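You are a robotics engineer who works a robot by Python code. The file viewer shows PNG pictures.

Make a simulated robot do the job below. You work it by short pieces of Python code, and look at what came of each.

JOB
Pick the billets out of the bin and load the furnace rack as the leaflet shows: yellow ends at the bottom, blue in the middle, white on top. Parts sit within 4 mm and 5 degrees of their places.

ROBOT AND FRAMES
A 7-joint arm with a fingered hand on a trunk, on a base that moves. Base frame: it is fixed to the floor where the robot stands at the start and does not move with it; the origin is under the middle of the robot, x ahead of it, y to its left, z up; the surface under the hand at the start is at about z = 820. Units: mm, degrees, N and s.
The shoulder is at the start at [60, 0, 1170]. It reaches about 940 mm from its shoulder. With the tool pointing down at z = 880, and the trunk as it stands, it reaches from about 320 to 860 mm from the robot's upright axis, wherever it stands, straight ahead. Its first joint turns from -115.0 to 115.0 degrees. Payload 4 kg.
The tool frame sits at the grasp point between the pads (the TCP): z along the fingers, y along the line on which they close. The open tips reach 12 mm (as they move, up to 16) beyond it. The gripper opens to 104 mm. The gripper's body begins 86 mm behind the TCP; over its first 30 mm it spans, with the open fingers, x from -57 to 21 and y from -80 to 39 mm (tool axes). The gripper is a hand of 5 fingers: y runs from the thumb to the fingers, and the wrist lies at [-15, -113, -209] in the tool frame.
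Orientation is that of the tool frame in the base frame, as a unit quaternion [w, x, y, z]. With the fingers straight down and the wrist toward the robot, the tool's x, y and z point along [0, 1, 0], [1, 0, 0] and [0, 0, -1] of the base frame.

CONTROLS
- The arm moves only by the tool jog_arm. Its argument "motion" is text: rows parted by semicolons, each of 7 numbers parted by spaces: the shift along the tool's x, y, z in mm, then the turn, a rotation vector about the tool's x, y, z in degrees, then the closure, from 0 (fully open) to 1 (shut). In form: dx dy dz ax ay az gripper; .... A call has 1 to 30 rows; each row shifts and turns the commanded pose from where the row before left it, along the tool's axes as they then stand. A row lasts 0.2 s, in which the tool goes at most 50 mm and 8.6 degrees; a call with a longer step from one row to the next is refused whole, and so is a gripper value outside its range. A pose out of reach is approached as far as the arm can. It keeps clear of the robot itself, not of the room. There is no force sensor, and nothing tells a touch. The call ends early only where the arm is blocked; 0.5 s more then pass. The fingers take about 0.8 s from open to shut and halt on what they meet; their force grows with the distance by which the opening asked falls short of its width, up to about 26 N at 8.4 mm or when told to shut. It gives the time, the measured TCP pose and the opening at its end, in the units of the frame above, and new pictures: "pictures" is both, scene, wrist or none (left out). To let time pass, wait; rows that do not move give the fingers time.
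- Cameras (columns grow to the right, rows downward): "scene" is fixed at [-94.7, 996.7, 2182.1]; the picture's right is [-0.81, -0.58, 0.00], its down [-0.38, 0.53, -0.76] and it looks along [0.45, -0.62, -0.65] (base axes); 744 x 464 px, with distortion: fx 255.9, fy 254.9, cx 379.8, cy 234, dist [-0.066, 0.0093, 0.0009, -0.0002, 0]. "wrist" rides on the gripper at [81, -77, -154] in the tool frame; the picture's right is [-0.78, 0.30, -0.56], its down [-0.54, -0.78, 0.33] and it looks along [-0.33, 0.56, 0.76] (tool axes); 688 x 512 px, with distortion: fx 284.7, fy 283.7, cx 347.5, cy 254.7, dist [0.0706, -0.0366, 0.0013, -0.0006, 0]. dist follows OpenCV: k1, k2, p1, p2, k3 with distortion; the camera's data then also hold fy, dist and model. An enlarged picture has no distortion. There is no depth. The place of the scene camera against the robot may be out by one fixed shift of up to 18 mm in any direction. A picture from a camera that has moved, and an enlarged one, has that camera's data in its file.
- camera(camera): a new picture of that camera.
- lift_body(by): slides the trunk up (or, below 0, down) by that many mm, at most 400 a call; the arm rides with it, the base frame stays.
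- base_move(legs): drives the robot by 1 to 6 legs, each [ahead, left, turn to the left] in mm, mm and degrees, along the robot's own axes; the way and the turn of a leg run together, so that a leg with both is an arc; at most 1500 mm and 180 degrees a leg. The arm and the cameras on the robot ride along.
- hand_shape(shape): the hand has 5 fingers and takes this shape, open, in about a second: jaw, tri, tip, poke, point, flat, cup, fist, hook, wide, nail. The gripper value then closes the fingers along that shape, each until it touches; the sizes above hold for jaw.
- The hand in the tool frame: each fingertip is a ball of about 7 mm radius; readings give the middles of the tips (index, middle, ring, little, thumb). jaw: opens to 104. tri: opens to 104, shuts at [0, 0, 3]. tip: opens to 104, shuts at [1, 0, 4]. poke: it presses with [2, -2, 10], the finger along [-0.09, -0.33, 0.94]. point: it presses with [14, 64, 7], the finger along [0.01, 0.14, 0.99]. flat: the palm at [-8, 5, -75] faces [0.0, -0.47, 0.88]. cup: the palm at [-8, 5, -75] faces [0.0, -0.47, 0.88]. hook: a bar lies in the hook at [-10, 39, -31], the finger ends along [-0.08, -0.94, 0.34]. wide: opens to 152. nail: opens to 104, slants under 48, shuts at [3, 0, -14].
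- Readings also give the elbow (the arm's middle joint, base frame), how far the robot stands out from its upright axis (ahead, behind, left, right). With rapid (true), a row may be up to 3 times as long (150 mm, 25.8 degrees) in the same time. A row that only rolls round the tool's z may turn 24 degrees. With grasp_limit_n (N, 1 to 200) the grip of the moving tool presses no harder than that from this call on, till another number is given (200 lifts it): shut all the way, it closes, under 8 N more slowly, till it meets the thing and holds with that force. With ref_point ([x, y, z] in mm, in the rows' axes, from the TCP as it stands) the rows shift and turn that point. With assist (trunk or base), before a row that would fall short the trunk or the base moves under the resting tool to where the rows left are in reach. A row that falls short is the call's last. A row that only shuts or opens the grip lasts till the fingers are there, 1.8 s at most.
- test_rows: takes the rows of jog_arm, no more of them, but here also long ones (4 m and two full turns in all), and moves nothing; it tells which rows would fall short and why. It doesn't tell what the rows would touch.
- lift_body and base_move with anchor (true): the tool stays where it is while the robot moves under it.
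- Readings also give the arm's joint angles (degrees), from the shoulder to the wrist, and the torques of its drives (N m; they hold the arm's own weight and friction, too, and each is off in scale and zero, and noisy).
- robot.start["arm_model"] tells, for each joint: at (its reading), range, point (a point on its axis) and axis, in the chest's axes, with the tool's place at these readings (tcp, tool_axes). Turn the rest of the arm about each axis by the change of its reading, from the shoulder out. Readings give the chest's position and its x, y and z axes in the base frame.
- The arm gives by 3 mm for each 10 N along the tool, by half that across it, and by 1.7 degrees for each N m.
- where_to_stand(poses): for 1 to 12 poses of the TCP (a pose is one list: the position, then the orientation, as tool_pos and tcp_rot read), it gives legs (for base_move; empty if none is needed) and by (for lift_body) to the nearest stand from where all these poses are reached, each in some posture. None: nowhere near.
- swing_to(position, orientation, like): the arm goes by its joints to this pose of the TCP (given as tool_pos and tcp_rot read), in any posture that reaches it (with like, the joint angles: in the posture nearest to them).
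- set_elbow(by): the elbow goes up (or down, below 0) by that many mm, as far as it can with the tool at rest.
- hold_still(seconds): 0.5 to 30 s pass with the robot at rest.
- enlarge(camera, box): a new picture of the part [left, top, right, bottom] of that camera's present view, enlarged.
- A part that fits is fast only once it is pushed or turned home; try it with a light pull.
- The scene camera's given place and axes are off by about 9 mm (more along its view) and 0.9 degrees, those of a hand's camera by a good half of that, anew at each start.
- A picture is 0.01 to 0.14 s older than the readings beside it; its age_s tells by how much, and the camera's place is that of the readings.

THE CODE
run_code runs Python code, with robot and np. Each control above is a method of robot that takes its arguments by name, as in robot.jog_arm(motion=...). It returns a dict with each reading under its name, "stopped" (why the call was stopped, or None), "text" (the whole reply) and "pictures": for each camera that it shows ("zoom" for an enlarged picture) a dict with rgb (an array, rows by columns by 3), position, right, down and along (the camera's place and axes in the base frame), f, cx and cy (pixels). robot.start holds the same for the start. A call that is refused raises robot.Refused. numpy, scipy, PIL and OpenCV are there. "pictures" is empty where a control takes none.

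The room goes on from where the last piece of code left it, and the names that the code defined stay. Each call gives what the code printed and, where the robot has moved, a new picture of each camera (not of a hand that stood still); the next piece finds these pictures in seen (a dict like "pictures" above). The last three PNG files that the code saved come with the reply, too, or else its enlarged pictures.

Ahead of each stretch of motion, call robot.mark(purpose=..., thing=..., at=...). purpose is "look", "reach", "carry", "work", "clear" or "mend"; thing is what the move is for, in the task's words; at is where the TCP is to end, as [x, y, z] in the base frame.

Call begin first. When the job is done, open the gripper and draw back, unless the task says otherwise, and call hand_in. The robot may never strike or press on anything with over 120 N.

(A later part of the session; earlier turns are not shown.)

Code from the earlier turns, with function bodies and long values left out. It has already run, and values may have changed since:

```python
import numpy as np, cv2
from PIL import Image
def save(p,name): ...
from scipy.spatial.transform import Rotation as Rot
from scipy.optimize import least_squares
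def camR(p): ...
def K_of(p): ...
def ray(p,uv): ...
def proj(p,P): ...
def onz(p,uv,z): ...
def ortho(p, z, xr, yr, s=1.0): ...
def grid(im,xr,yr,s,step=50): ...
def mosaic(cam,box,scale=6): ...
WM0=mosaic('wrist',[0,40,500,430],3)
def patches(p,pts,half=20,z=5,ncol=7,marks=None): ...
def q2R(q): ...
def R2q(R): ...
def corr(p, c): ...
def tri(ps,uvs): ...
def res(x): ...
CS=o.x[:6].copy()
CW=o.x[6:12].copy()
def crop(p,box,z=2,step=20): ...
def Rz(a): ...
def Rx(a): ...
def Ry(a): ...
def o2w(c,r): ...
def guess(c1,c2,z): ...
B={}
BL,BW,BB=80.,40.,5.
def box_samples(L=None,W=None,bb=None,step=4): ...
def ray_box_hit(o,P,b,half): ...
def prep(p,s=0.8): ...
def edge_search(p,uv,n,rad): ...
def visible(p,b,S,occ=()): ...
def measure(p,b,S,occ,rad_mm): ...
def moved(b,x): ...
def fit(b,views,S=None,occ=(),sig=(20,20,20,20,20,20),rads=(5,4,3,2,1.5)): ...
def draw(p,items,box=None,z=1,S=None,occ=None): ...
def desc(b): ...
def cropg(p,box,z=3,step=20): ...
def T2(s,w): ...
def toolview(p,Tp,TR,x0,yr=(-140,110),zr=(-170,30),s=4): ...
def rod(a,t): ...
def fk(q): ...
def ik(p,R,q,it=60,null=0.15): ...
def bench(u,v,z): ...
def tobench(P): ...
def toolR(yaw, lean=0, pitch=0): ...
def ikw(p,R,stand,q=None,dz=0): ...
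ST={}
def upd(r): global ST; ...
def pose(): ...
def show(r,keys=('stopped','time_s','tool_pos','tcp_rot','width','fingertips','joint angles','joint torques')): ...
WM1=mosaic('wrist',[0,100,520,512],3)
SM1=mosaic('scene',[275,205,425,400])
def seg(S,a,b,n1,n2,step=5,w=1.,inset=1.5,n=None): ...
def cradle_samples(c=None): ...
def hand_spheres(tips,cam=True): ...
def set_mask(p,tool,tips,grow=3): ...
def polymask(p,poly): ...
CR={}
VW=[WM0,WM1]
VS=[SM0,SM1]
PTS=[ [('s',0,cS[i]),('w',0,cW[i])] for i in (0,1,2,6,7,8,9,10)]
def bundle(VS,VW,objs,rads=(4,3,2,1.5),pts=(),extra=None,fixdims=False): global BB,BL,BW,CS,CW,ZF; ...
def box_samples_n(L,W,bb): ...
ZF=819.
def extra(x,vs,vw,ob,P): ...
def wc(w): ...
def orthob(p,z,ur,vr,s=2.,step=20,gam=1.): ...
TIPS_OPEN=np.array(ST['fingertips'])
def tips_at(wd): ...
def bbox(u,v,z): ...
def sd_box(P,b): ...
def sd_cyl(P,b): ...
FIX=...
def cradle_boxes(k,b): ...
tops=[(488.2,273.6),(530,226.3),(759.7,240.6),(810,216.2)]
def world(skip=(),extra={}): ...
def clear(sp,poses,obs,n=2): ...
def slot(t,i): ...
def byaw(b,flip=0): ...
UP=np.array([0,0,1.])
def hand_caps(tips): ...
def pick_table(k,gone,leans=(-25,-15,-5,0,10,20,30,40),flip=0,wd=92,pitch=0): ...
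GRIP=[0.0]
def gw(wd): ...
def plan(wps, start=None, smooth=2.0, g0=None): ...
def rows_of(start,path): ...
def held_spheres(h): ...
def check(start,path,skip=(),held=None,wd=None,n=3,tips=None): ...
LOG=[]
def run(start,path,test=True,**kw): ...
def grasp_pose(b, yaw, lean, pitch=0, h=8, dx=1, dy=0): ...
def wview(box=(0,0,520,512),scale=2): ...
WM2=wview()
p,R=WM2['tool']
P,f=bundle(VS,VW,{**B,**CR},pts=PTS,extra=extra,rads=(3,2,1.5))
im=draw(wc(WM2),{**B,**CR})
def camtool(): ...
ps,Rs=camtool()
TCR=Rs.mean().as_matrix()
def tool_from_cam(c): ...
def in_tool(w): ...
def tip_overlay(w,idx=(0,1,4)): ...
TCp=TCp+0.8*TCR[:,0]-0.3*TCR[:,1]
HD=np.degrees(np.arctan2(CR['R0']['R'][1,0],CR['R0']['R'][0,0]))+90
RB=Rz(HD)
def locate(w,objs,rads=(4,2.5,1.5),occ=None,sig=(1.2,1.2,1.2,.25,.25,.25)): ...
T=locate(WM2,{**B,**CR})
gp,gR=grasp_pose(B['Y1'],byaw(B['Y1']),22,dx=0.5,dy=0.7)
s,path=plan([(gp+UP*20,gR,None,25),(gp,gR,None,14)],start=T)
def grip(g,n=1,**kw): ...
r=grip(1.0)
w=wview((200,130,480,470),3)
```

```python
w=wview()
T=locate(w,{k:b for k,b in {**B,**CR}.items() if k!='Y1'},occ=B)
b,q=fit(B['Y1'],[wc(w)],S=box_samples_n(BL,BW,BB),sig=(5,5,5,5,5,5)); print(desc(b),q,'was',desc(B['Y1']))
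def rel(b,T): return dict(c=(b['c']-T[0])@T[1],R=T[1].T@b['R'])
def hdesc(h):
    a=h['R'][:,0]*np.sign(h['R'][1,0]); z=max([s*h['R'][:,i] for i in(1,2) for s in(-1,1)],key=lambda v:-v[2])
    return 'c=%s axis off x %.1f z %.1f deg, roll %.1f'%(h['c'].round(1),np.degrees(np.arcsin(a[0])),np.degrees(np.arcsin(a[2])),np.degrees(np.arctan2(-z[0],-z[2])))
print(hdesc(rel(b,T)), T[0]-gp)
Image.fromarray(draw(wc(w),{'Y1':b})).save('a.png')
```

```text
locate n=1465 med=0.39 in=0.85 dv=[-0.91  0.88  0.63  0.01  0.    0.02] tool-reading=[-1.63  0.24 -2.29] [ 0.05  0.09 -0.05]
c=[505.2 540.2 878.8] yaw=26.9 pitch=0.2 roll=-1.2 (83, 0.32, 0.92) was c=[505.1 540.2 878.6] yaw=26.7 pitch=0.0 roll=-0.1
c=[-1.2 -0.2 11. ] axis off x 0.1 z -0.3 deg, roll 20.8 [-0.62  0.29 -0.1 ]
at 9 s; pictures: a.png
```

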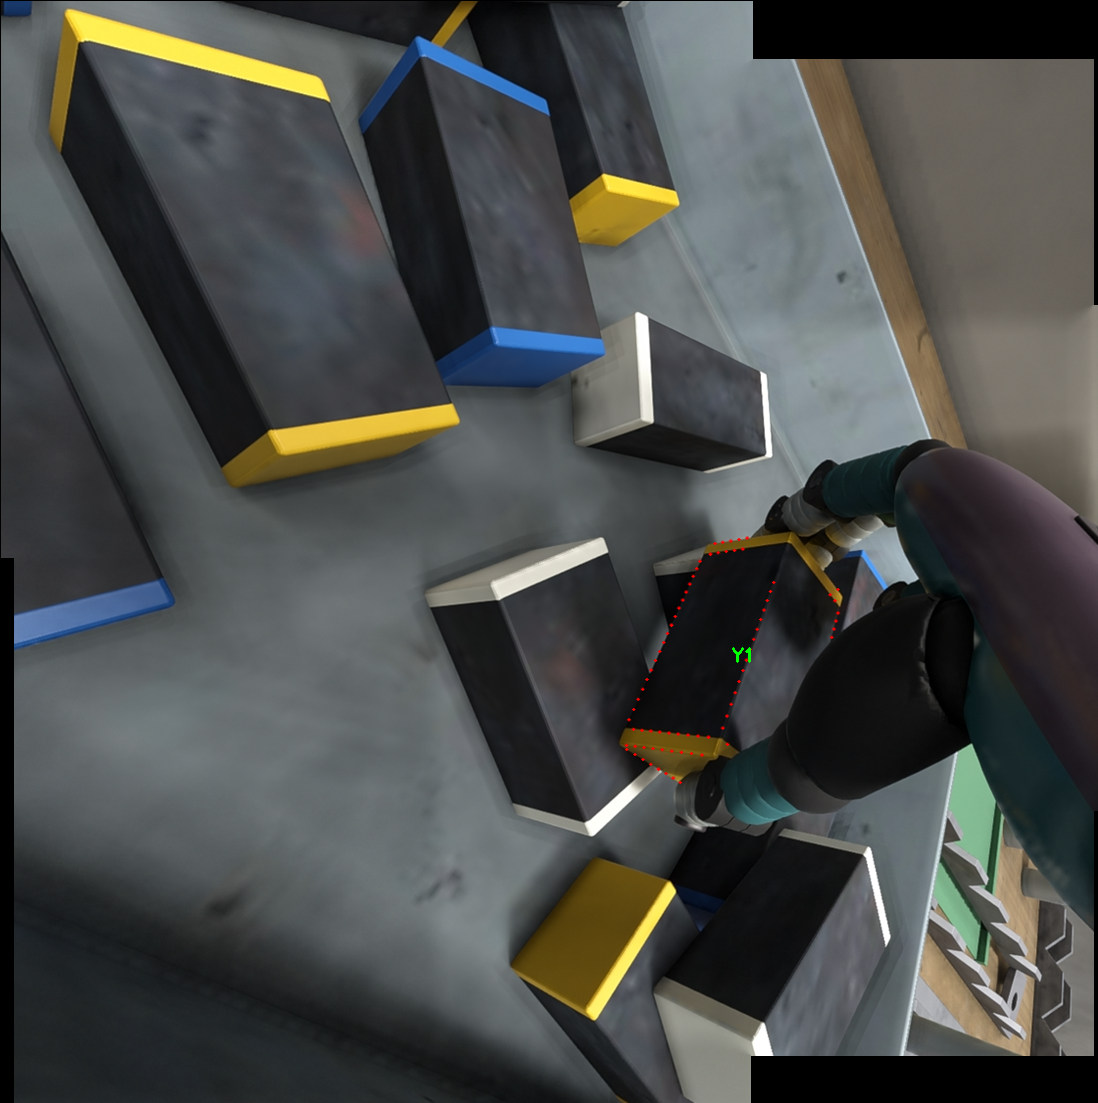

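```python
THUMB=(np.array([(670,783),(698,762),(722,754),(749,741),(776,709),(796,666),(847,615),(872,590),(895,578),(890,480),(930,435),(1200,500),(1200,900),(850,815),(770,845),(675,840)],float)-[w['cx'],w['cy']])/w['f']
def held_fit(h,w=None,sig=(6,6,6,10,15,10)):
    w=w or mosaic('wrist',[235,205,425,410],4)
    q=in_tool(w); q.pop('mask',None); polymask(q,THUMB*q['f']+[q['cx'],q['cy']])
    h2,ql=fit(h,[q],S=box_samples_n(BL,BW,BB),sig=sig,rads=(6,4,3,2,1.2)); print('held',hdesc(h2),ql)
    return h2,q
H,q=held_fit(rel(B['Y1'],T)); H0=H
tq0=ST['joint torques']
robot.mark(purpose='carry',thing='yellow billet',at=bench(0,144,873).tolist())
s,path=plan([(T[0]+UP*30,T[1],None,14)],start=T); r=run(s,path); print(r['width'],r['fingertips'],tq0,r['joint torques'])
H,q=held_fit(H); Image.fromarray(draw(q,{'h':H})).save('a.png')
```

```text
held c=[-1.2 -0.4 10.5] axis off x 0.1 z -0.0 deg, roll 21.7 (111, 0.3, 0.93)
t=10.4 rows=5 stopped=None pos=[502.9 545.2 918.9] err=[-0.2  0.3  0.4] [-0.1  0.1  0. ] deg width=77.5 q=[-67, 53, -42, 106, -34, 8, 61]
77.5 [[10.6, 40.4, 3.8], [-8.0, 41.3, 3.3], [-24.4, -5.0, -65.0], [-36.5, -5.2, -71.1], [0.9, -47.8, 4.4]] [-0.58, -16.14, -5.33, -3.16, 0.06, 0.11, 0.06] [-0.02, -19.83, -7.11, -5.87, -0.3, 0.32, 0.01]
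held c=[ 0.1 -0.8 11.1] axis off x -0.2 z 0.3 deg, roll 23.4 (112, 0.28, 0.96)
at 10 s; pictures: scene, wrist, a.png
```

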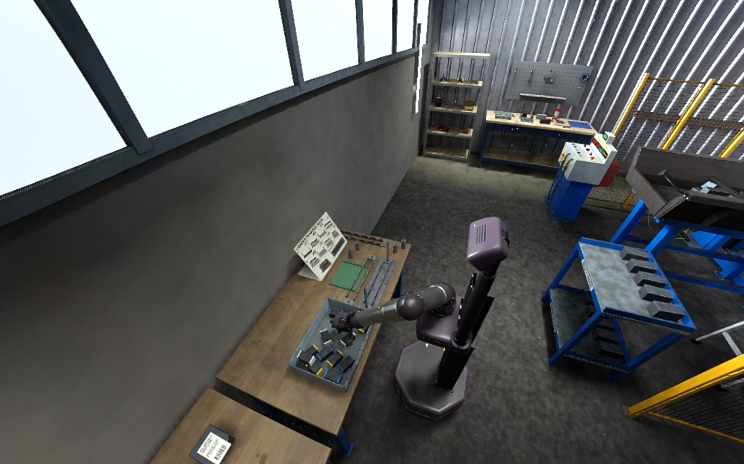

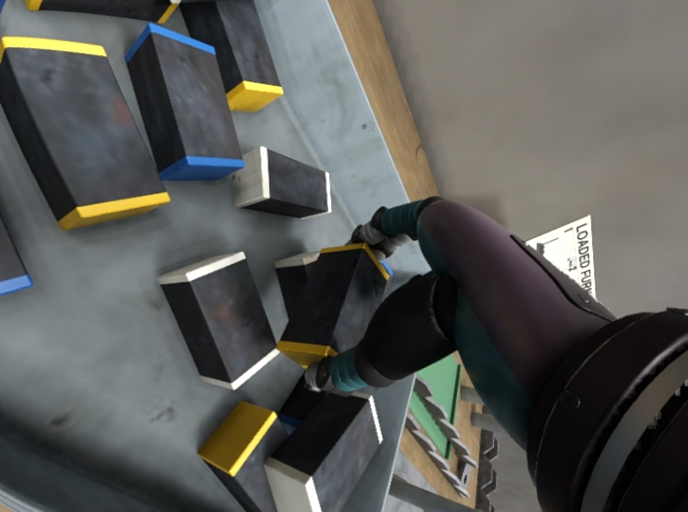

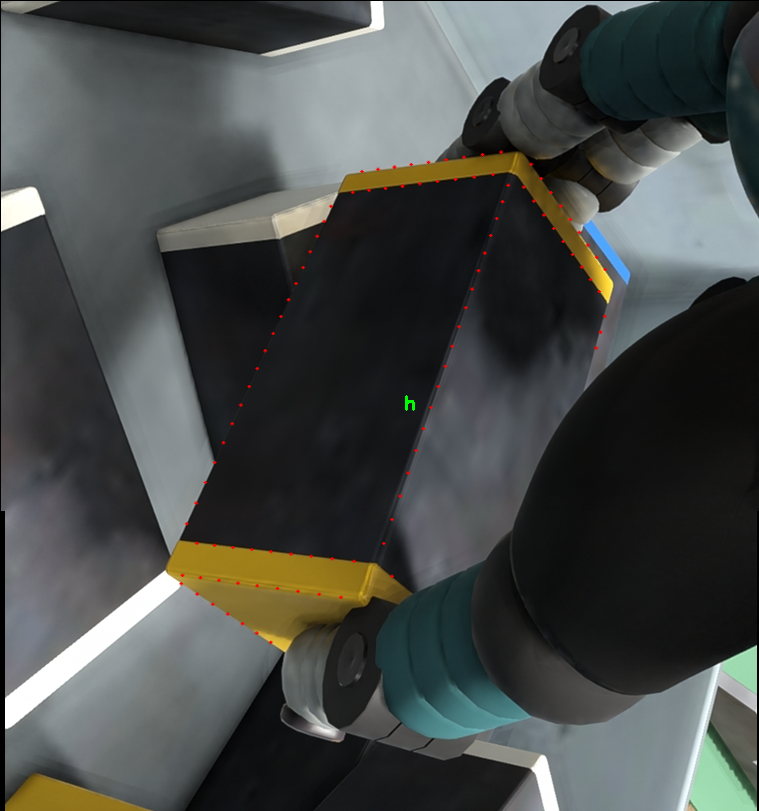

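```python
SYM=[Rx(a)@Rz(b) for a in(0,90,180,270) for b in(0,180)]
def tool_for(target,h,Rwant):
    best=min(SYM,key=lambda S:np.linalg.norm(Rot.from_matrix(target['R']@S@h['R'].T@Rwant.T).as_rotvec()))
    R=target['R']@best@h['R'].T; return target['c']-R@h['c'],R
def slerp(R0,R1,t): return Rot.from_rotvec(t*Rot.from_matrix(R1@R0.T).as_rotvec()).as_matrix()@R0
def rz0(): return CR['R0']['c'][2]
def slot(t,i):
    c=CR[('R0','C1','C2')[t]]; s=1 if (c['R'][:,0]@RB[:,1])>0 else -1
    return dict(c=c['c']+c['R']@np.array([s*(144-72*i),0,9.5+28.0]),R=c['R']@Rz(90)@Rx(45))
CMD=[None]
def cur():
    # blend of the reading and the last aim
    p,R=pose(); (q,S,g),_=LOG[-1]
    if np.linalg.norm(p-q)<5 and np.linalg.norm(Rot.from_matrix(R@S.T).as_rotvec())<0.03: return 0.35*(p+BIAS)+0.65*q,slerp(S,R,0.4)
    return p+BIAS,R
BIAS=np.array([-0.5,0.2,-1.0])
HELD=B.pop('Y1')
pp,pR=tool_for(slot(0,0),H,toolR(HD,-22)); p,R=cur(); print(tobench(pp))
wps=[(bench(40,370,1010),slerp(R,pR,0.15),None),(bench(15,270,1080),slerp(R,pR,0.5),None),(bench(0,160,1085),slerp(R,pR,0.85),None),(pp+UP*130+RB@[0,-5,0],pR,None),(pp+UP*28,pR,None,32)]
s,path=plan(wps,start=(p,R))
print(check(s,path,held=held_spheres(H),wd=80,n=4))
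r=run(s,path)
w=wview(); T=locate(w,{k:CR[k] for k in('R0','C1')},occ={'h':dict(c=pose()[0]+pose()[1]@H['c'],R=pose()[1]@H['R'])})
H,q=held_fit(H); print(r['fingertips'])
Image.fromarray(draw(wc(w),{**CR,'h':dict(c=T[0]+T[1]@H['c'],R=T[1]@H['R'])})).save('a.png')
```

```text
[  0.67 139.84 873.27]
[(15.8, 'postL', 9, [22.0, -1.0, 20.0]), (19.7, 'R0t-10', 14, [-9.0, -29.0, 33.0]), (19.7, 'R0t10', 14, [-9.0, 27.0, 34.0]), (20.1, 'R0t-11', 14, [-9.0, -29.0, 33.0])]
t=15.2 rows=15 stopped=None pos=[531.8 275.1 903.3] err=[-0.5  0.2  2. ] [0.3 0.  0. ] deg width=77.9 q=[46, 45, 20, 120, 105, 23, -129]
locate n=233 med=0.20 in=0.93 dv=[ 1.4   2.3  -0.55 -0.09  0.11 -0.04] tool-reading=[ 0.47 -2.22 -0.82] [-0.08 -0.1   0.02]
held c=[-1.7 -1.3 12.2] axis off x -0.0 z 0.7 deg, roll 21.5 (110, 0.3, 0.96)
[[8.6, 41.0, 3.8], [-9.2, 40.4, 4.0], [-24.5, -4.2, -66.9], [-36.5, -5.2, -71.1], [-0.5, -48.4, 3.4]]
at 15 s; pictures: scene, wrist, a.png
```

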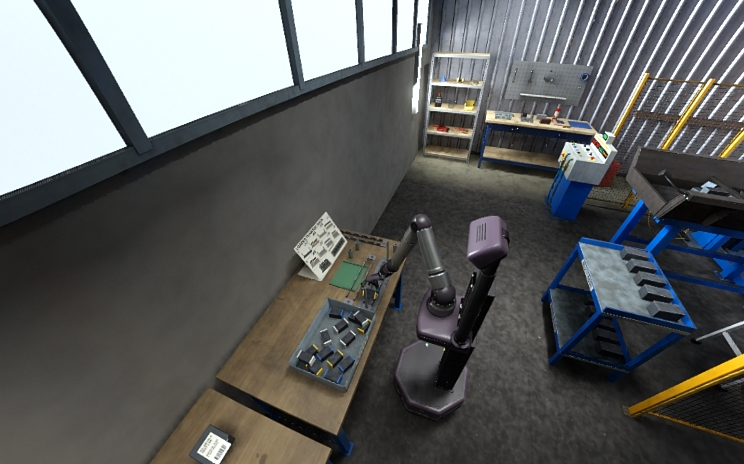

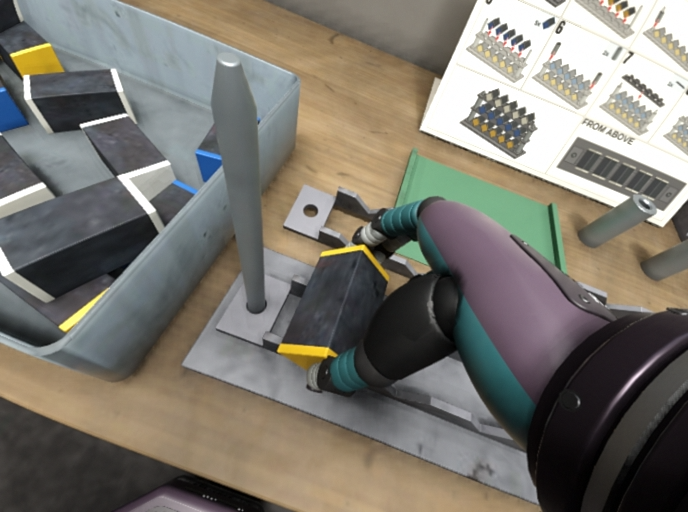

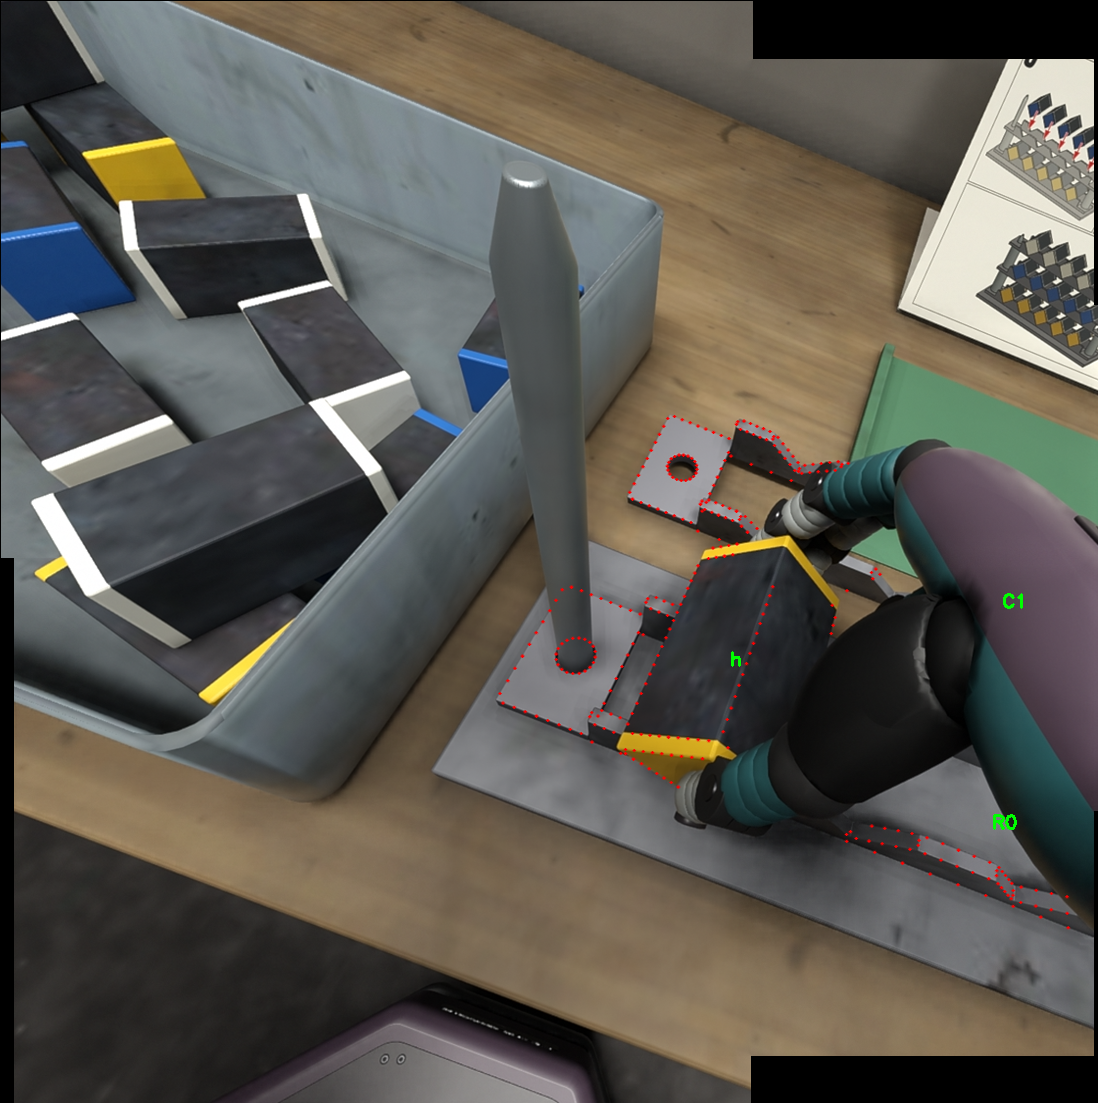

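```python
WM3=w; WM3['skip']=('Y1',)
pp,pR=tool_for(slot(0,0),H,T[1]); print(tobench(pp),tobench(T[0]))
s,path=plan([(pp+UP*10,pR,None,14),(pp-UP*1.0,pR,None,7)],start=T)
r=run(s,path); print(r['fingertips'],r['joint torques'])
H2,q=held_fit(H)
robot.mark(purpose='clear',thing='yellow billet',at=pp.tolist())
r=grip(gw(98)); print(r['joint torques'])
w=wview(); T=locate(w,{k:CR[k] for k in('R0','C1')},occ={'h':slot(0,0)})
H3,q=held_fit(rel(slot(0,0),T))
def slot_err(b,t,i):
    s_=slot(t,i); S=min(SYM,key=lambda S:np.linalg.norm(Rot.from_matrix(b['R']@(s_['R']@S).T).as_rotvec()))
    return 'off (u,v,z)=%s turn=%s'%(((b['c']-s_['c'])@RB).round(1),(Rot.from_matrix(b['R']@(s_['R']@S).T).as_rotvec(degrees=True)@RB).round(1))
def absb(h,T): return dict(c=T[0]+T[1]@h['c'],R=T[1]@h['R'])
B['Y1']=absb(H3,T); print(slot_err(B['Y1'],0,0)); Image.fromarray(draw(q,{'h':H3})).save('a.png')
```

```text
[  1.17 140.69 874.92] [  0.09 137.9  902.48]
t=16.7 rows=5 stopped=None pos=[532.5 278.9 875.9] err=[-0.  3.  2.] [-0.1  0.2 -0.1] deg width=77.9 q=[44, 51, 18, 118, 110, 26, -134]
[[8.6, 41.0, 3.8], [-9.2, 40.4, 4.0], [-24.5, -4.2, -66.9], [-36.5, -5.2, -71.1], [-0.6, -48.1, 3.6]] [0.29, -17.45, 3.37, -3.95, 0.16, 1.87, 0.16]
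held c=[-1.8 -1.3 12.2] axis off x 0.3 z 0.6 deg, roll 22.4 (110, 0.29, 0.98)
grip t=18.4 97.2 [[9.5, 57.0, 4.2], [-8.4, 57.0, 4.2], [-25.4, -6.7, -56.2], [-35.9, -8.2, -62.2], [0.1, -57.7, 2.3]] [531.7, 277.8, 873.3] None
[0.03, -15.92, 2.74, -2.28, 0.05, 1.03, -0.02]
locate n=212 med=0.19 in=0.96 dv=[ 1.76  1.76 -0.49  0.04  0.14 -0.11] tool-reading=[ 0.91 -1.64  0.01] [-0.04 -0.15  0.07]
held c=[-1.3 -1.1 10.3] axis off x 0.4 z 0.7 deg, roll 22.4 (110, 0.3, 0.98)
off (u,v,z)=[ 0.4 -0.1  0.3] turn=[ 0.7 -0.1  0.3]
at 18 s; pictures: scene, wrist, a.png
```

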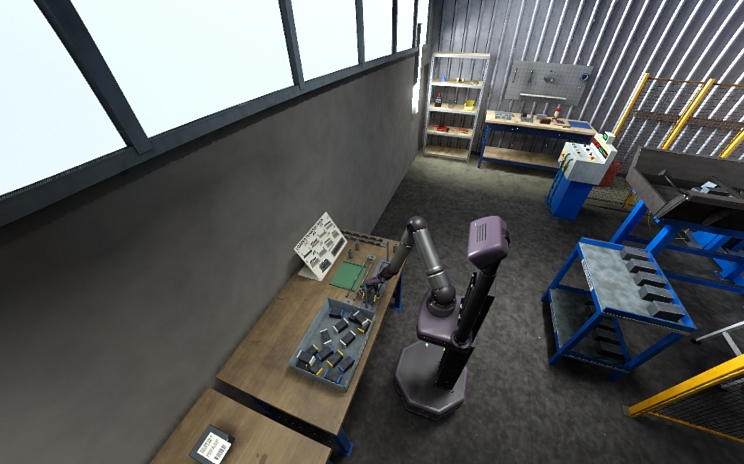

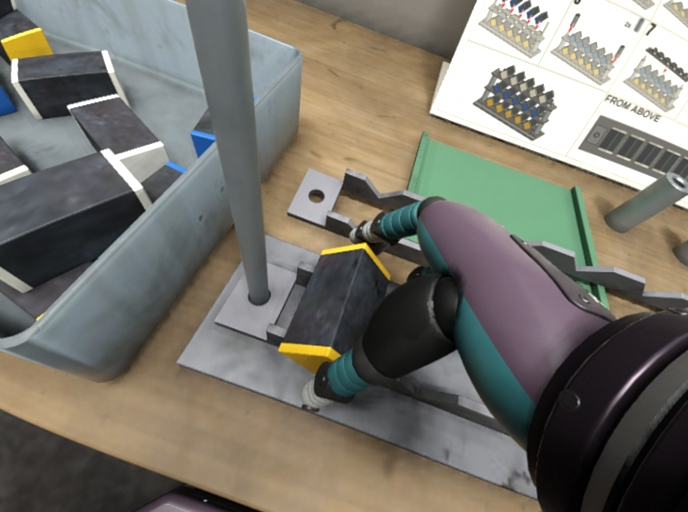

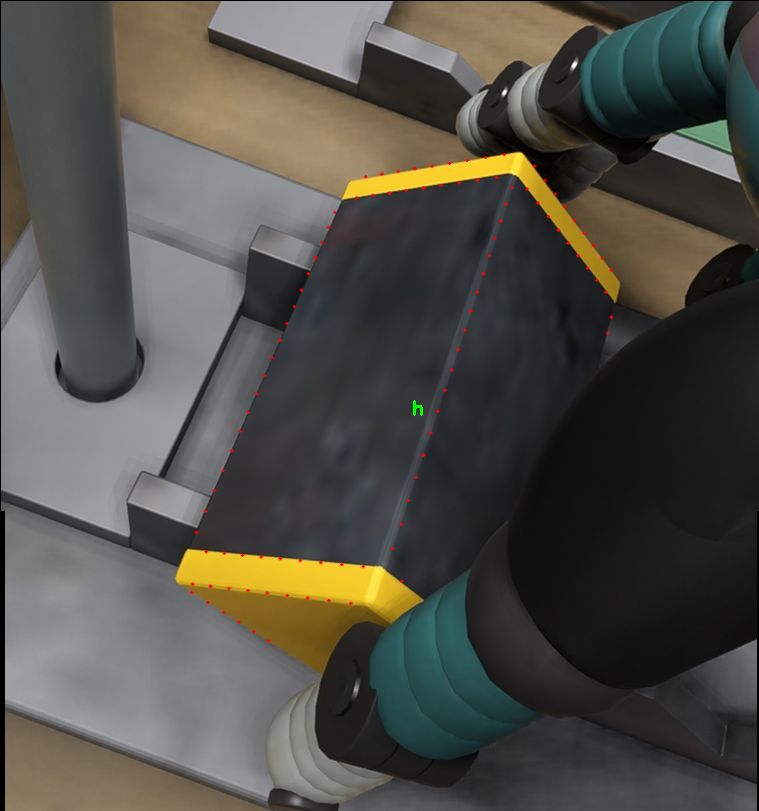

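```python
B0={k:dict(v) for k,v in B.items()}; B0['Y1']=dict(HELD)
Bnow=B; B=B0; VW.append(WM3); WM3['skip']=('Y1','B1','B2','Y3','C2')
P,f=bundle(VS,VW,{**B,**CR},pts=PTS,extra=extra,rads=(3,2,1.5)); print(CS,CW,[w_['dv'] for w_ in VW]); print(BL,BW,BB,ZF,P[5],desc(CR['R0']))
B=Bnow
for k in B:
    if k!='Y1': B[k]=dict(B0[k])
B['Y1']=slot(0,0)
ps,Rs=camtool(); print(ps, TCp); 
TCR2=Rs.mean().as_matrix(); print(Rot.from_matrix(TCR2@TCR.T).as_rotvec(degrees=True))
```

```text
edges 12664 med 0.256956621993931
[-2.02 -9.52  5.33 -0.48 -0.86  0.16] [ 1.83  1.74 -3.59 -0.36 -0.41  0.05] [array([-0.38, -0.49,  0.13,  0.03, -0.04,  0.12]), array([ 0.07, -0.78,  0.27, -0.04,  0.01, -0.03]), array([-0.09,  0.28, -0.28,  0.04, -0.04, -0.05]), array([ 0.5 ,  1.09, -0.32, -0.08,  0.02, -0.03])]
79.5054534844902 39.26031805020799 5.101726187364209 821.7986202149618 [ 511.94  338.17 1029.35] c=[570.8 142.2 827.8] yaw=-73.3 pitch=-0.0 roll=0.0
[[  82.49  -79.86 -156.11]
 [  80.01  -79.34 -155.94]
 [  81.62  -80.06 -156.24]
 [  79.69  -79.17 -156.23]] [  80.45  -78.35 -154.94]
[-0.02  0.   -0.11]
at 18 s; pictures: none, as the robot has not moved
```

```python
TCp=ps.mean(0)+0.8*TCR2[:,0]-0.3*TCR2[:,1]; TCR=TCR2
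RC=np.r_[CR['R0']['c'][:2],0]; HD=np.degrees(np.arctan2(CR['R0']['R'][1,0],CR['R0']['R'][0,0]))+90; RB=Rz(HD)
ZTAB=ZF-3
FIX.update({'floor':bbox((-82,226),(261,681),(800,ZF)),'table':bbox((-113,560),(-440,900),(780,ZTAB)),'wN':bbox((-82.5,-78),(260,680),(815,906)),'wF':bbox((222,226),(260,680),(815,906)),'wR':bbox((-82,226),(260,264.5),(815,906)),'wL':bbox((-82,226),(676,680),(815,906)),
 'plate':bbox((-60,60),(-238,238),(815,rz0())),'postL':dict(xy=bench(0,205,0)[:2],r=7,z=(820,1030)),'postR':dict(xy=bench(0,-205,0)[:2],r=7,z=(820,1030)),'tray':bbox((115,305),(-112,112),(815,829))})
SC1=corr(SM1,CS)
SP={'S%d'%(i+1):dict(xy=onz(SC1,t,ZTAB+82)[0,:2],r=15,z=(ZTAB,ZTAB+82)) for i,t in enumerate(tops)}
for k in B: print(k,tobench(B[k]['c']).round(1),end='; ')
BIAS=np.zeros(3)
T=locate(w,{k:CR[k] for k in('R0','C1')},occ={'h':slot(0,0)})
def qpath(start,path):
    q=np.array(ST['joint angles'],float); c=np.array(ST['chest position']); A=np.array(ST['chest axes']).T; out=[]
    for p,R,g in path:
        q,e=ik((p-c)@A,A.T@R,q,it=16,null=0.05); out.append(np.r_[q,e])
    return np.array(out).round(0).astype(int)
gp,gR=grasp_pose(B['W2'],byaw(B['W2'])+90,0,h=3,dx=1,dy=1)
p,R=T
wps=[(p+UP*45+RB@[0,-6,0],R,None,30),(bench(25,150,1040),slerp(R,gR,0.22),None),(bench(70,290,1070),slerp(R,gR,0.5),gw(80)),(gp+UP*110+RB@[-10,-50,0],slerp(R,gR,0.93),gw(62)),(gp+UP*45,gR,None,35)]
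s,path=plan(wps,start=T); print(); print(check(s,path,wd=98,n=4)); print(qpath(s,path)[::2])
print(clear(hand_spheres(tips_at(62)),[(gp,gR)],world(),4))
print(robot.test_rows(motion='; '.join(rows_of(s,path)))['text'])
```

```text
Y2 [ 33.  555.1 841.4]; Y3 [-39.5 330.3 841.4]; Y4 [111.3 633.4 841.4]; Y5 [172.7 573.6 841.4]; B1 [152.6 309.6 841.2]; B2 [ 30.4 300.6 841.4]; B3 [ 97.6 546.8 841.3]; B4 [-32.6 557.9 841.5]; B5 [  4.6 639.9 841.4]; W1 [-11.9 316.3 881.1]; W2 [163.3 615.  880.9]; W3 [135.8 466.  841.3]; W4 [ 16.9 432.  841.4]; W5 [ 87.6 374.7 841.4]; Y1 [ -0.  144.  865.3]; locate n=212 med=0.17 in=0.96 dv=[ 0.73  0.49 -0.23  0.04  0.06 -0.1 ] tool-reading=[0.64 0.11 0.19] [ 0.01 -0.07  0.09]

[(2.9, 'Y1', 0, [-0.0, -52.0, -18.0]), (13.4, 'postL', 6, [-0.0, -56.0, 2.0]), (15.4, 'wL', 18, [-10.0, 58.0, 4.0]), (27.4, 'R0t11', 0, [-10.0, 58.0, 4.0])]
[[  43   50   17  118  108   26 -132    0]
 [  45   40   19  118   89   25 -112    0]
 [  41   29   18  113   63   35  -90    0]
 [  33   27   20  108   54   38  -84    0]
 [  23   30   23  101   46   38  -80    0]
 [  12   37   24   93   39   36  -78    0]
 [   1   46   23   80   31   38  -75    0]
 [ -10   57   21   63   24   45  -73    0]
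 [ -17   68   20   48   19   49  -73    0]
 [ -20   74   20   40   18   51  -74    0]]
[(1.8, 'wL', np.int64(0), [-10.0, 50.0, -22.0]), (7.5, 'W2', np.int64(0), [-0.0, -37.0, -24.0]), (13.7, 'wF', np.int64(0), [-44.0, 28.0, -38.0]), (16.5, 'Y5', np.int64(0), [-0.0, -38.0, 2.0])]
every row is in reach
fingertips at the last pose, as now bent (base frame): [[529.0, 832.0, 928.0], [545.0, 836.0, 929.0], [576.0, 777.0, 989.0], [587.0, 779.0, 995.0], [564.0, 722.0, 931.0]]
at 18 s; pictures: scene, wrist
```

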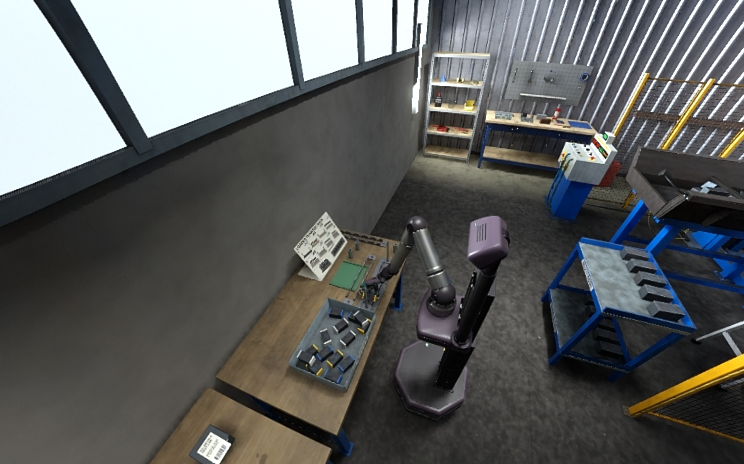

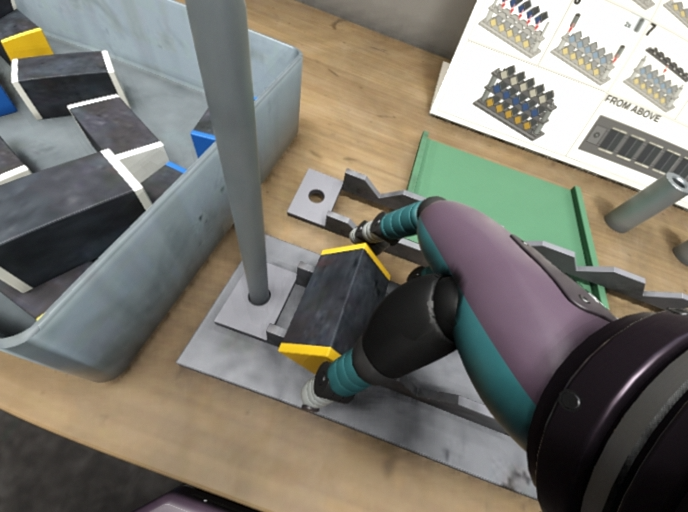

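```python
def gp_W2(): return grasp_pose(B['W2'],byaw(B['W2'])+90,0,pitch=6,h=4,dx=1,dy=0.5)
gp,gR=gp_W2(); print(clear(hand_spheres(tips_at(58)),[(gp,gR)],world(),3))
wps=[(p+UP*45+RB@[0,-6,0],R,None,30),(bench(25,150,1048),slerp(R,gR,0.22),None),(bench(75,290,1075),slerp(R,gR,0.5),gw(80)),(gp+UP*110+RB@[-10,-50,0],slerp(R,gR,0.93),gw(59)),(gp+UP*45,gR,None,35)]
s,path=plan(wps,start=T); print(check(s,path,wd=98,n=3))
robot.mark(purpose='reach',thing='white billet lying on the yellow ones',at=gp.tolist())
r=run(s,path); print(r['fingertips'])
def binobjs(ex=()): return {k:b for k,b in B.items() if tobench(b['c'])[1]>250 and k not in ex}
w=wview(); T=locate(w,binobjs()); Image.fromarray(draw(wc(w),binobjs())).save('a.png')
```

```text
[(7.6, 'W2', np.int64(0), [8.0, 37.0, -10.0]), (8.3, 'wL', np.int64(0), [-10.0, 48.0, -17.0]), (13.7, 'Y5', np.int64(0), [-0.0, -36.0, 2.0])]
[(2.9, 'Y1', 0, [-0.0, -52.0, -18.0]), (17.6, 'postL', 7, [-0.0, -56.0, 2.0]), (22.6, 'wL', 18, [-10.0, 58.0, 4.0])]
t=23.4 rows=19 stopped=None pos=[551.2 778.  933.9] err=[1.2 0.4 1. ] [-0.1 -0.3  0.1] deg width=60.5 q=[-17, 72, 19, 45, 28, 48, -83]
[[9.7, 37.5, 3.3], [-8.4, 36.7, 4.3], [-25.3, -7.0, -54.1], [-35.9, -8.2, -62.2], [-0.5, -38.1, 2.6]]
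locate n=795 med=0.35 in=0.84 dv=[-0.79  1.12 -2.47 -0.11 -0.19  0.05] tool-reading=[ 1.05 -2.79 -1.59] [-0.19  0.26  0.08]
at 23 s; pictures: scene, wrist, a.png
```

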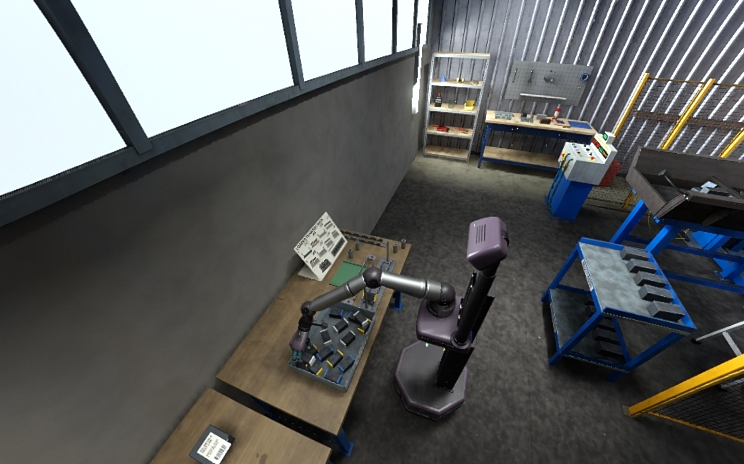

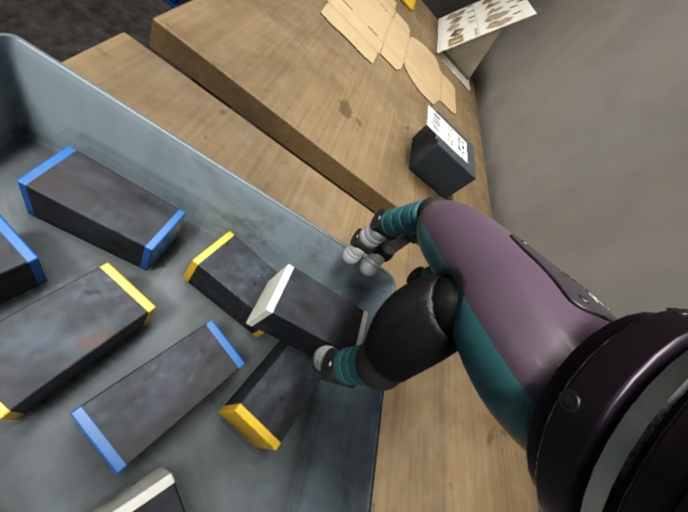

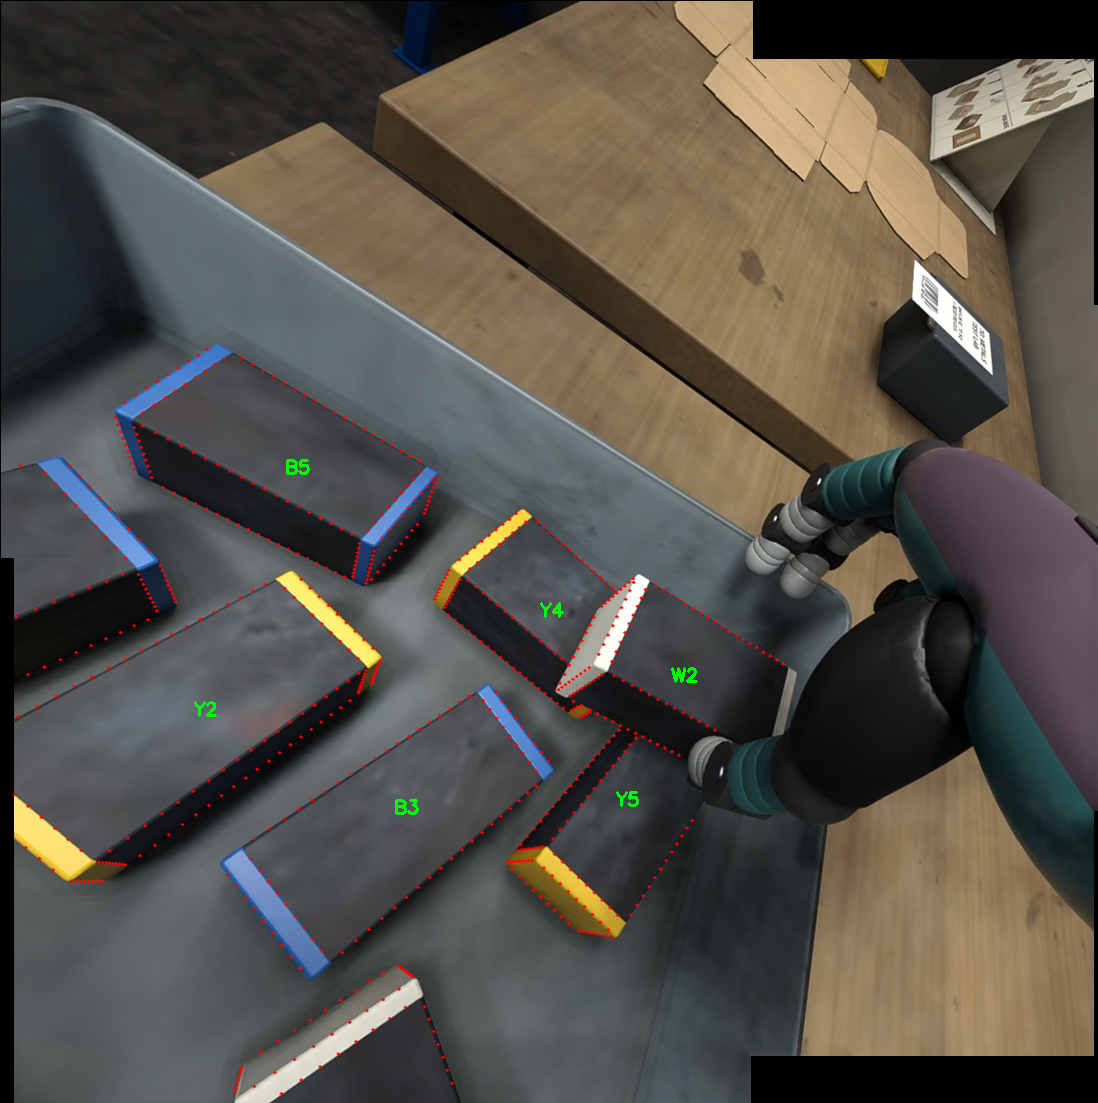

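```python
WM4=w; WM4['skip']=('Y1','C1','C2','R0','B1','B2','Y3','W1')
keep=dict(B['W2']); B['W2']=dict(c=B['W3']['c']+UP*40,R=B['W3']['R'])
gone=[]
for k in ['Y5','Y4','W1','Y3','Y2','B3','B5','B4']:
    pick_table(k,gone,leans=(-15,-8,0,8,15,22,28,35)); gone.append(k)
for k in ['B1','B2']:
    for pt in (0,8,15): pick_table(k,gone,pitch=pt,leans=(0,15,22,28,35,45))
B['W2']=keep
```

```text
Y5 yaw 85 -15:-12 wF | -8:-11 wF | 0:-12 wF | 8:-4 wF | 15:2 wF | 22:9 wF | 28:7 Y4 | 35:2 Y4
Y4 yaw 1 -15:5 B5 | -8:5 B5 | 0:6 B5 | 8:6 B5 | 15:1 wL | 22:-8 wL | 28:-15 wL | 35:-17 wL
W1 yaw -11 -15:1 wR | -8:4 wR | 0:8 wR | 8:10 wN | 15:11 wN | 22:12 wN | 28:12 wN | 35:13 wN
Y3 yaw 95 -15:-36 postL | -8:-23 postL | 0:2 postL | 8:5 wR | 15:-2 wN | 22:-10 wN | 28:-16 wN | 35:-17 wN
Y2 yaw 86 -15:5 B5 | -8:4 B5 | 0:4 B5 | 8:4 B5 | 15:3 B5 | 22:2 B5 | 28:1 B5 | 35:1 B5
B3 yaw 78 -15:4 W2 | -8:8 W2 | 0:8 W2 | 8:14 W2 | 15:19 W2 | 22:24 W2 | 28:19 wN | 35:0 wN
B5 yaw 15 -15:10 B4 | -8:17 B4 | 0:16 wL | 8:7 wL | 15:-2 wL | 22:-10 wL | 28:-15 wL | 35:-16 wL
B4 yaw 82 -15:17 wN | -8:15 wN | 0:14 wN | 8:8 wN | 15:1 wN | 22:-8 wN | 28:-15 wN | 35:-18 wN
B1 yaw 27 0:-4 wR | 15:-1 wF | 22:0 wF | 28:1 wF | 35:2 wF | 45:4 wF
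B1 yaw 27 0:-5 wR | 15:6 wF | 22:7 wF | 28:7 wF | 35:5 W5 | 45:2 W4
B1 yaw 27 0:-6 wR | 15:8 wR | 22:8 W5 | 28:5 W5 | 35:2 W5 | 45:-10 W4
B2 yaw 11 0:-10 wR | 15:-6 wR | 22:2 wR | 28:4 W5 | 35:-0 W5 | 45:-7 W5
B2 yaw 11 0:-9 wR | 15:-5 wR | 22:3 wR | 28:8 W5 | 35:4 W5 | 45:-2 W5
B2 yaw 11 0:-10 wR | 15:-4 wR | 22:4 wR | 28:-0 wN | 35:-5 wN | 45:0 wN
at 23 s; pictures: none, as the robot has not moved
```

```python
gp,gR=gp_W2()
s,path=plan([(gp+UP*18,gR,None,25),(gp,gR,None,14)],start=T); r=run(s,path); print(r['fingertips'])
r=grip(1.0)
assert 33<r['width']<46
H=rel(B['W2'],(gp,gR)); H,q=held_fit(H)
HELD=B.pop('W2'); tgt=dict(c=B['W3']['c']+UP*40,R=B['W3']['R'])
pp,pR=tool_for(tgt,H,toolR(64,0,6)); p,R=cur()
robot.mark(purpose='carry',thing='white billet, set aside in the bin',at=pp.tolist())
s,path=plan([(p+UP*18,R,None,16),(p+UP*45+(pp-p)*0.15,slerp(R,pR,0.15),None,30),(pp+UP*40+(p-pp)*0.1,slerp(R,pR,0.95),None,38),(pp+UP*16,pR,None,22)],start=(p,R))
print(check(s,path,held=held_spheres(H),wd=40,n=4))
r=run(s,path); print(r['fingertips'])
H,q=held_fit(H); w=wview(); T=locate(w,binobjs(),occ={**binobjs(),'h':absb(H,pose())})
Image.fromarray(draw(wc(w),{**binobjs(),'h':absb(H,T)})).save('a.png')
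```

```text
t=24.8 rows=5 stopped=None pos=[548.7 780.9 889.7] err=[-1.3  3.3  1.8] [-0.1 -0.3  0.1] deg width=60.5 q=[-17, 77, 20, 44, 28, 46, -85]
[[9.7, 37.5, 3.3], [-8.4, 36.7, 4.3], [-25.3, -7.0, -54.1], [-35.9, -8.2, -62.2], [-0.5, -38.1, 2.6]]
grip t=26.8 31.9 [[8.6, 22.3, 4.1], [-8.8, 22.7, 2.8], [-24.7, -7.6, -62.5], [-35.6, -6.9, -67.8], [0.0, -25.7, 3.3]] [548.9, 780.9, 889.3] None
Traceback (most recent call last):
  File "code34", line 5, in <module>
    assert 33<r['width']<46
           ^^^^^^^^^^^^^^^^
AssertionError
at 27 s; pictures: scene, wrist
```

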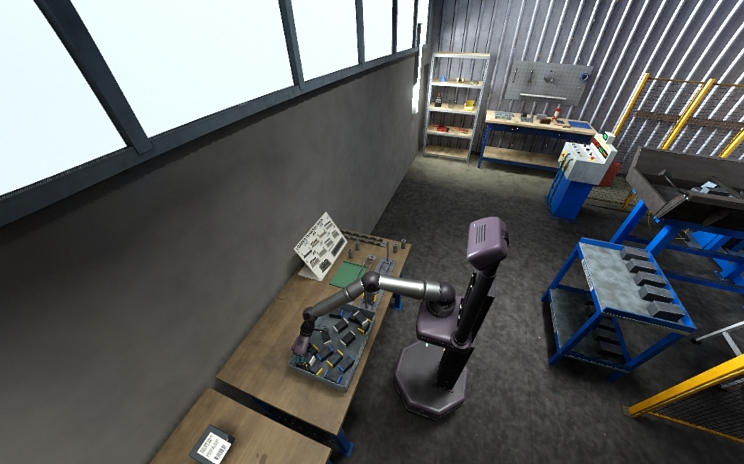

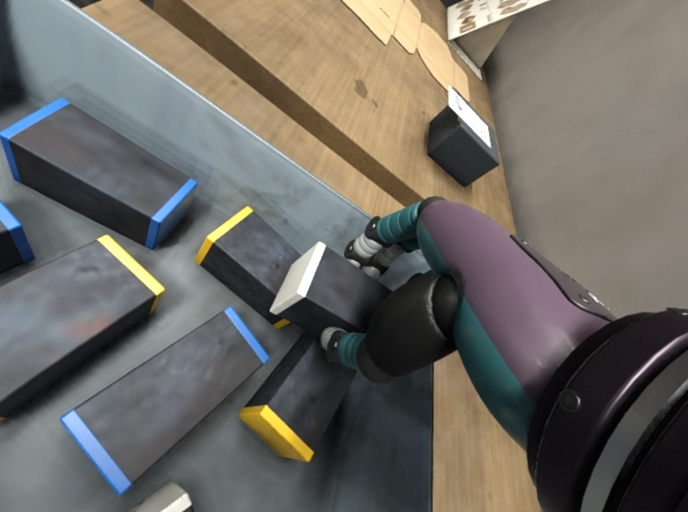

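```python
H=rel(B['W2'],(gp,gR)); print(H['c']); H,q=held_fit(H); print(H['c'],H['R'])
Image.fromarray(draw(q,{'h':H})).save('a.png'); w_=dict(q); w_['tips']=np.array(ST['fingertips']); Image.fromarray(tip_overlay(w_)).save('b.png')
```

```text
[-1.  -0.5  7. ]
held c=[-0.8 -0.   6.7] axis off x 89.9 z 0.1 deg, roll -0.1 (99, 0.23, 0.88)
[-0.79 -0.05  6.74] [[-1.   -0.    0.  ]
 [-0.    1.    0.09]
 [-0.    0.09 -1.  ]]
at 27 s; pictures: a.png, b.png
```

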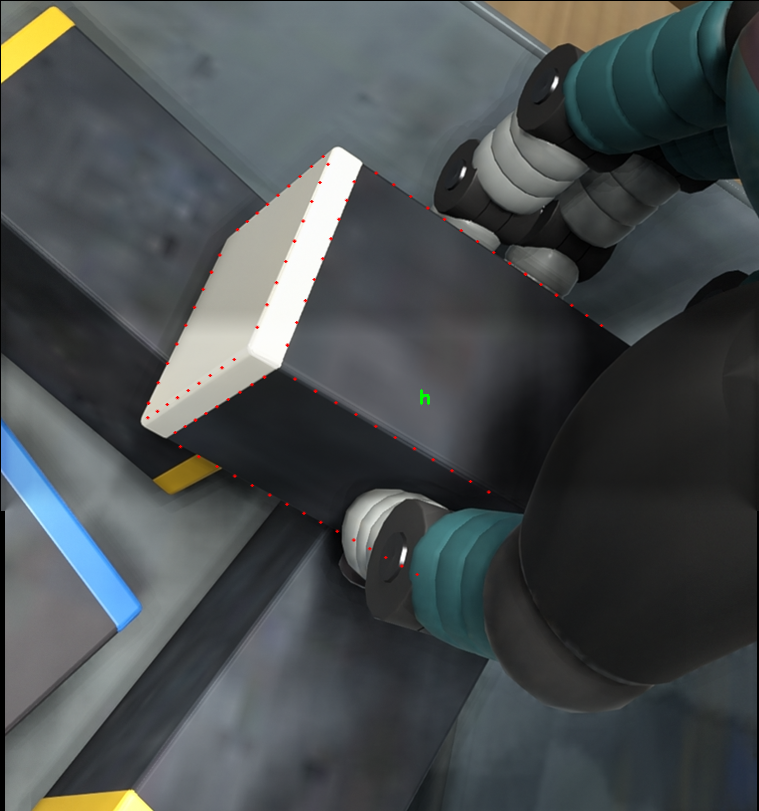

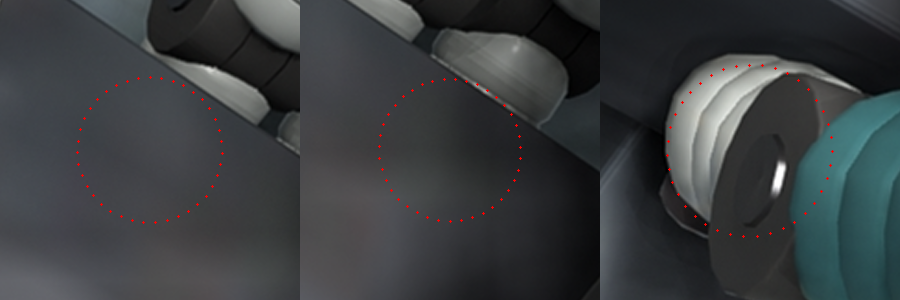

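```python
HELD=B.pop('W2'); tgt=dict(c=B['W3']['c']+UP*40,R=B['W3']['R'])
pp,pR=tool_for(tgt,H,toolR(64,0,6)); p,R=cur()
robot.mark(purpose='carry',thing='white billet, set aside in the bin',at=pp.tolist())
s,path=plan([(p+UP*18,R,None,16),(p+UP*45+(pp-p)*0.15,slerp(R,pR,0.15),None,30),(pp+UP*40+(p-pp)*0.1,slerp(R,pR,0.95),None,38),(pp+UP*16,pR,None,22)],start=(p,R))
print(check(s,path,held=held_spheres(H),wd=40,n=4))
r=run(s,path); print(r['fingertips'])
H,q=held_fit(H); w=wview(); T=locate(w,binobjs(),occ={**binobjs(),'h':absb(H,pose())})
Image.fromarray(draw(wc(w),{**binobjs(),'h':absb(H,T)})).save('a.png')
```

```text
[(2.2, 'Y5', 0, [-1.0, -19.0, 22.0]), (2.3, 'Y4', 0, [36.0, -2.0, 24.0]), (14.0, 'wL', 0, [-10.0, 41.0, -17.0]), (16.0, 'W3', 9, [8.0, -2.0, 24.0])]
t=29.4 rows=10 stopped=None pos=[565.9 628.5 903.2] err=[-0.5  1.1 -0.8] [0.2 0.1 0. ] deg width=30.5 q=[3, 57, 29, 90, 39, 3, -80]
[[8.6, 22.3, 4.1], [-8.8, 22.7, 2.8], [-25.4, -3.4, -64.8], [-37.0, -6.1, -70.2], [0.0, -25.7, 3.3]]
held c=[-0.8 -0.5  7.4] axis off x 89.9 z 0.0 deg, roll -0.0 (99, 0.27, 0.9)
locate n=984 med=0.36 in=0.90 dv=[ 0.45  1.69 -1.04 -0.06 -0.12 -0.01] tool-reading=[-0.85 -2.07  0.49] [-0.03  0.02 -0.02]
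at 29 s; pictures: scene, wrist, a.png
```

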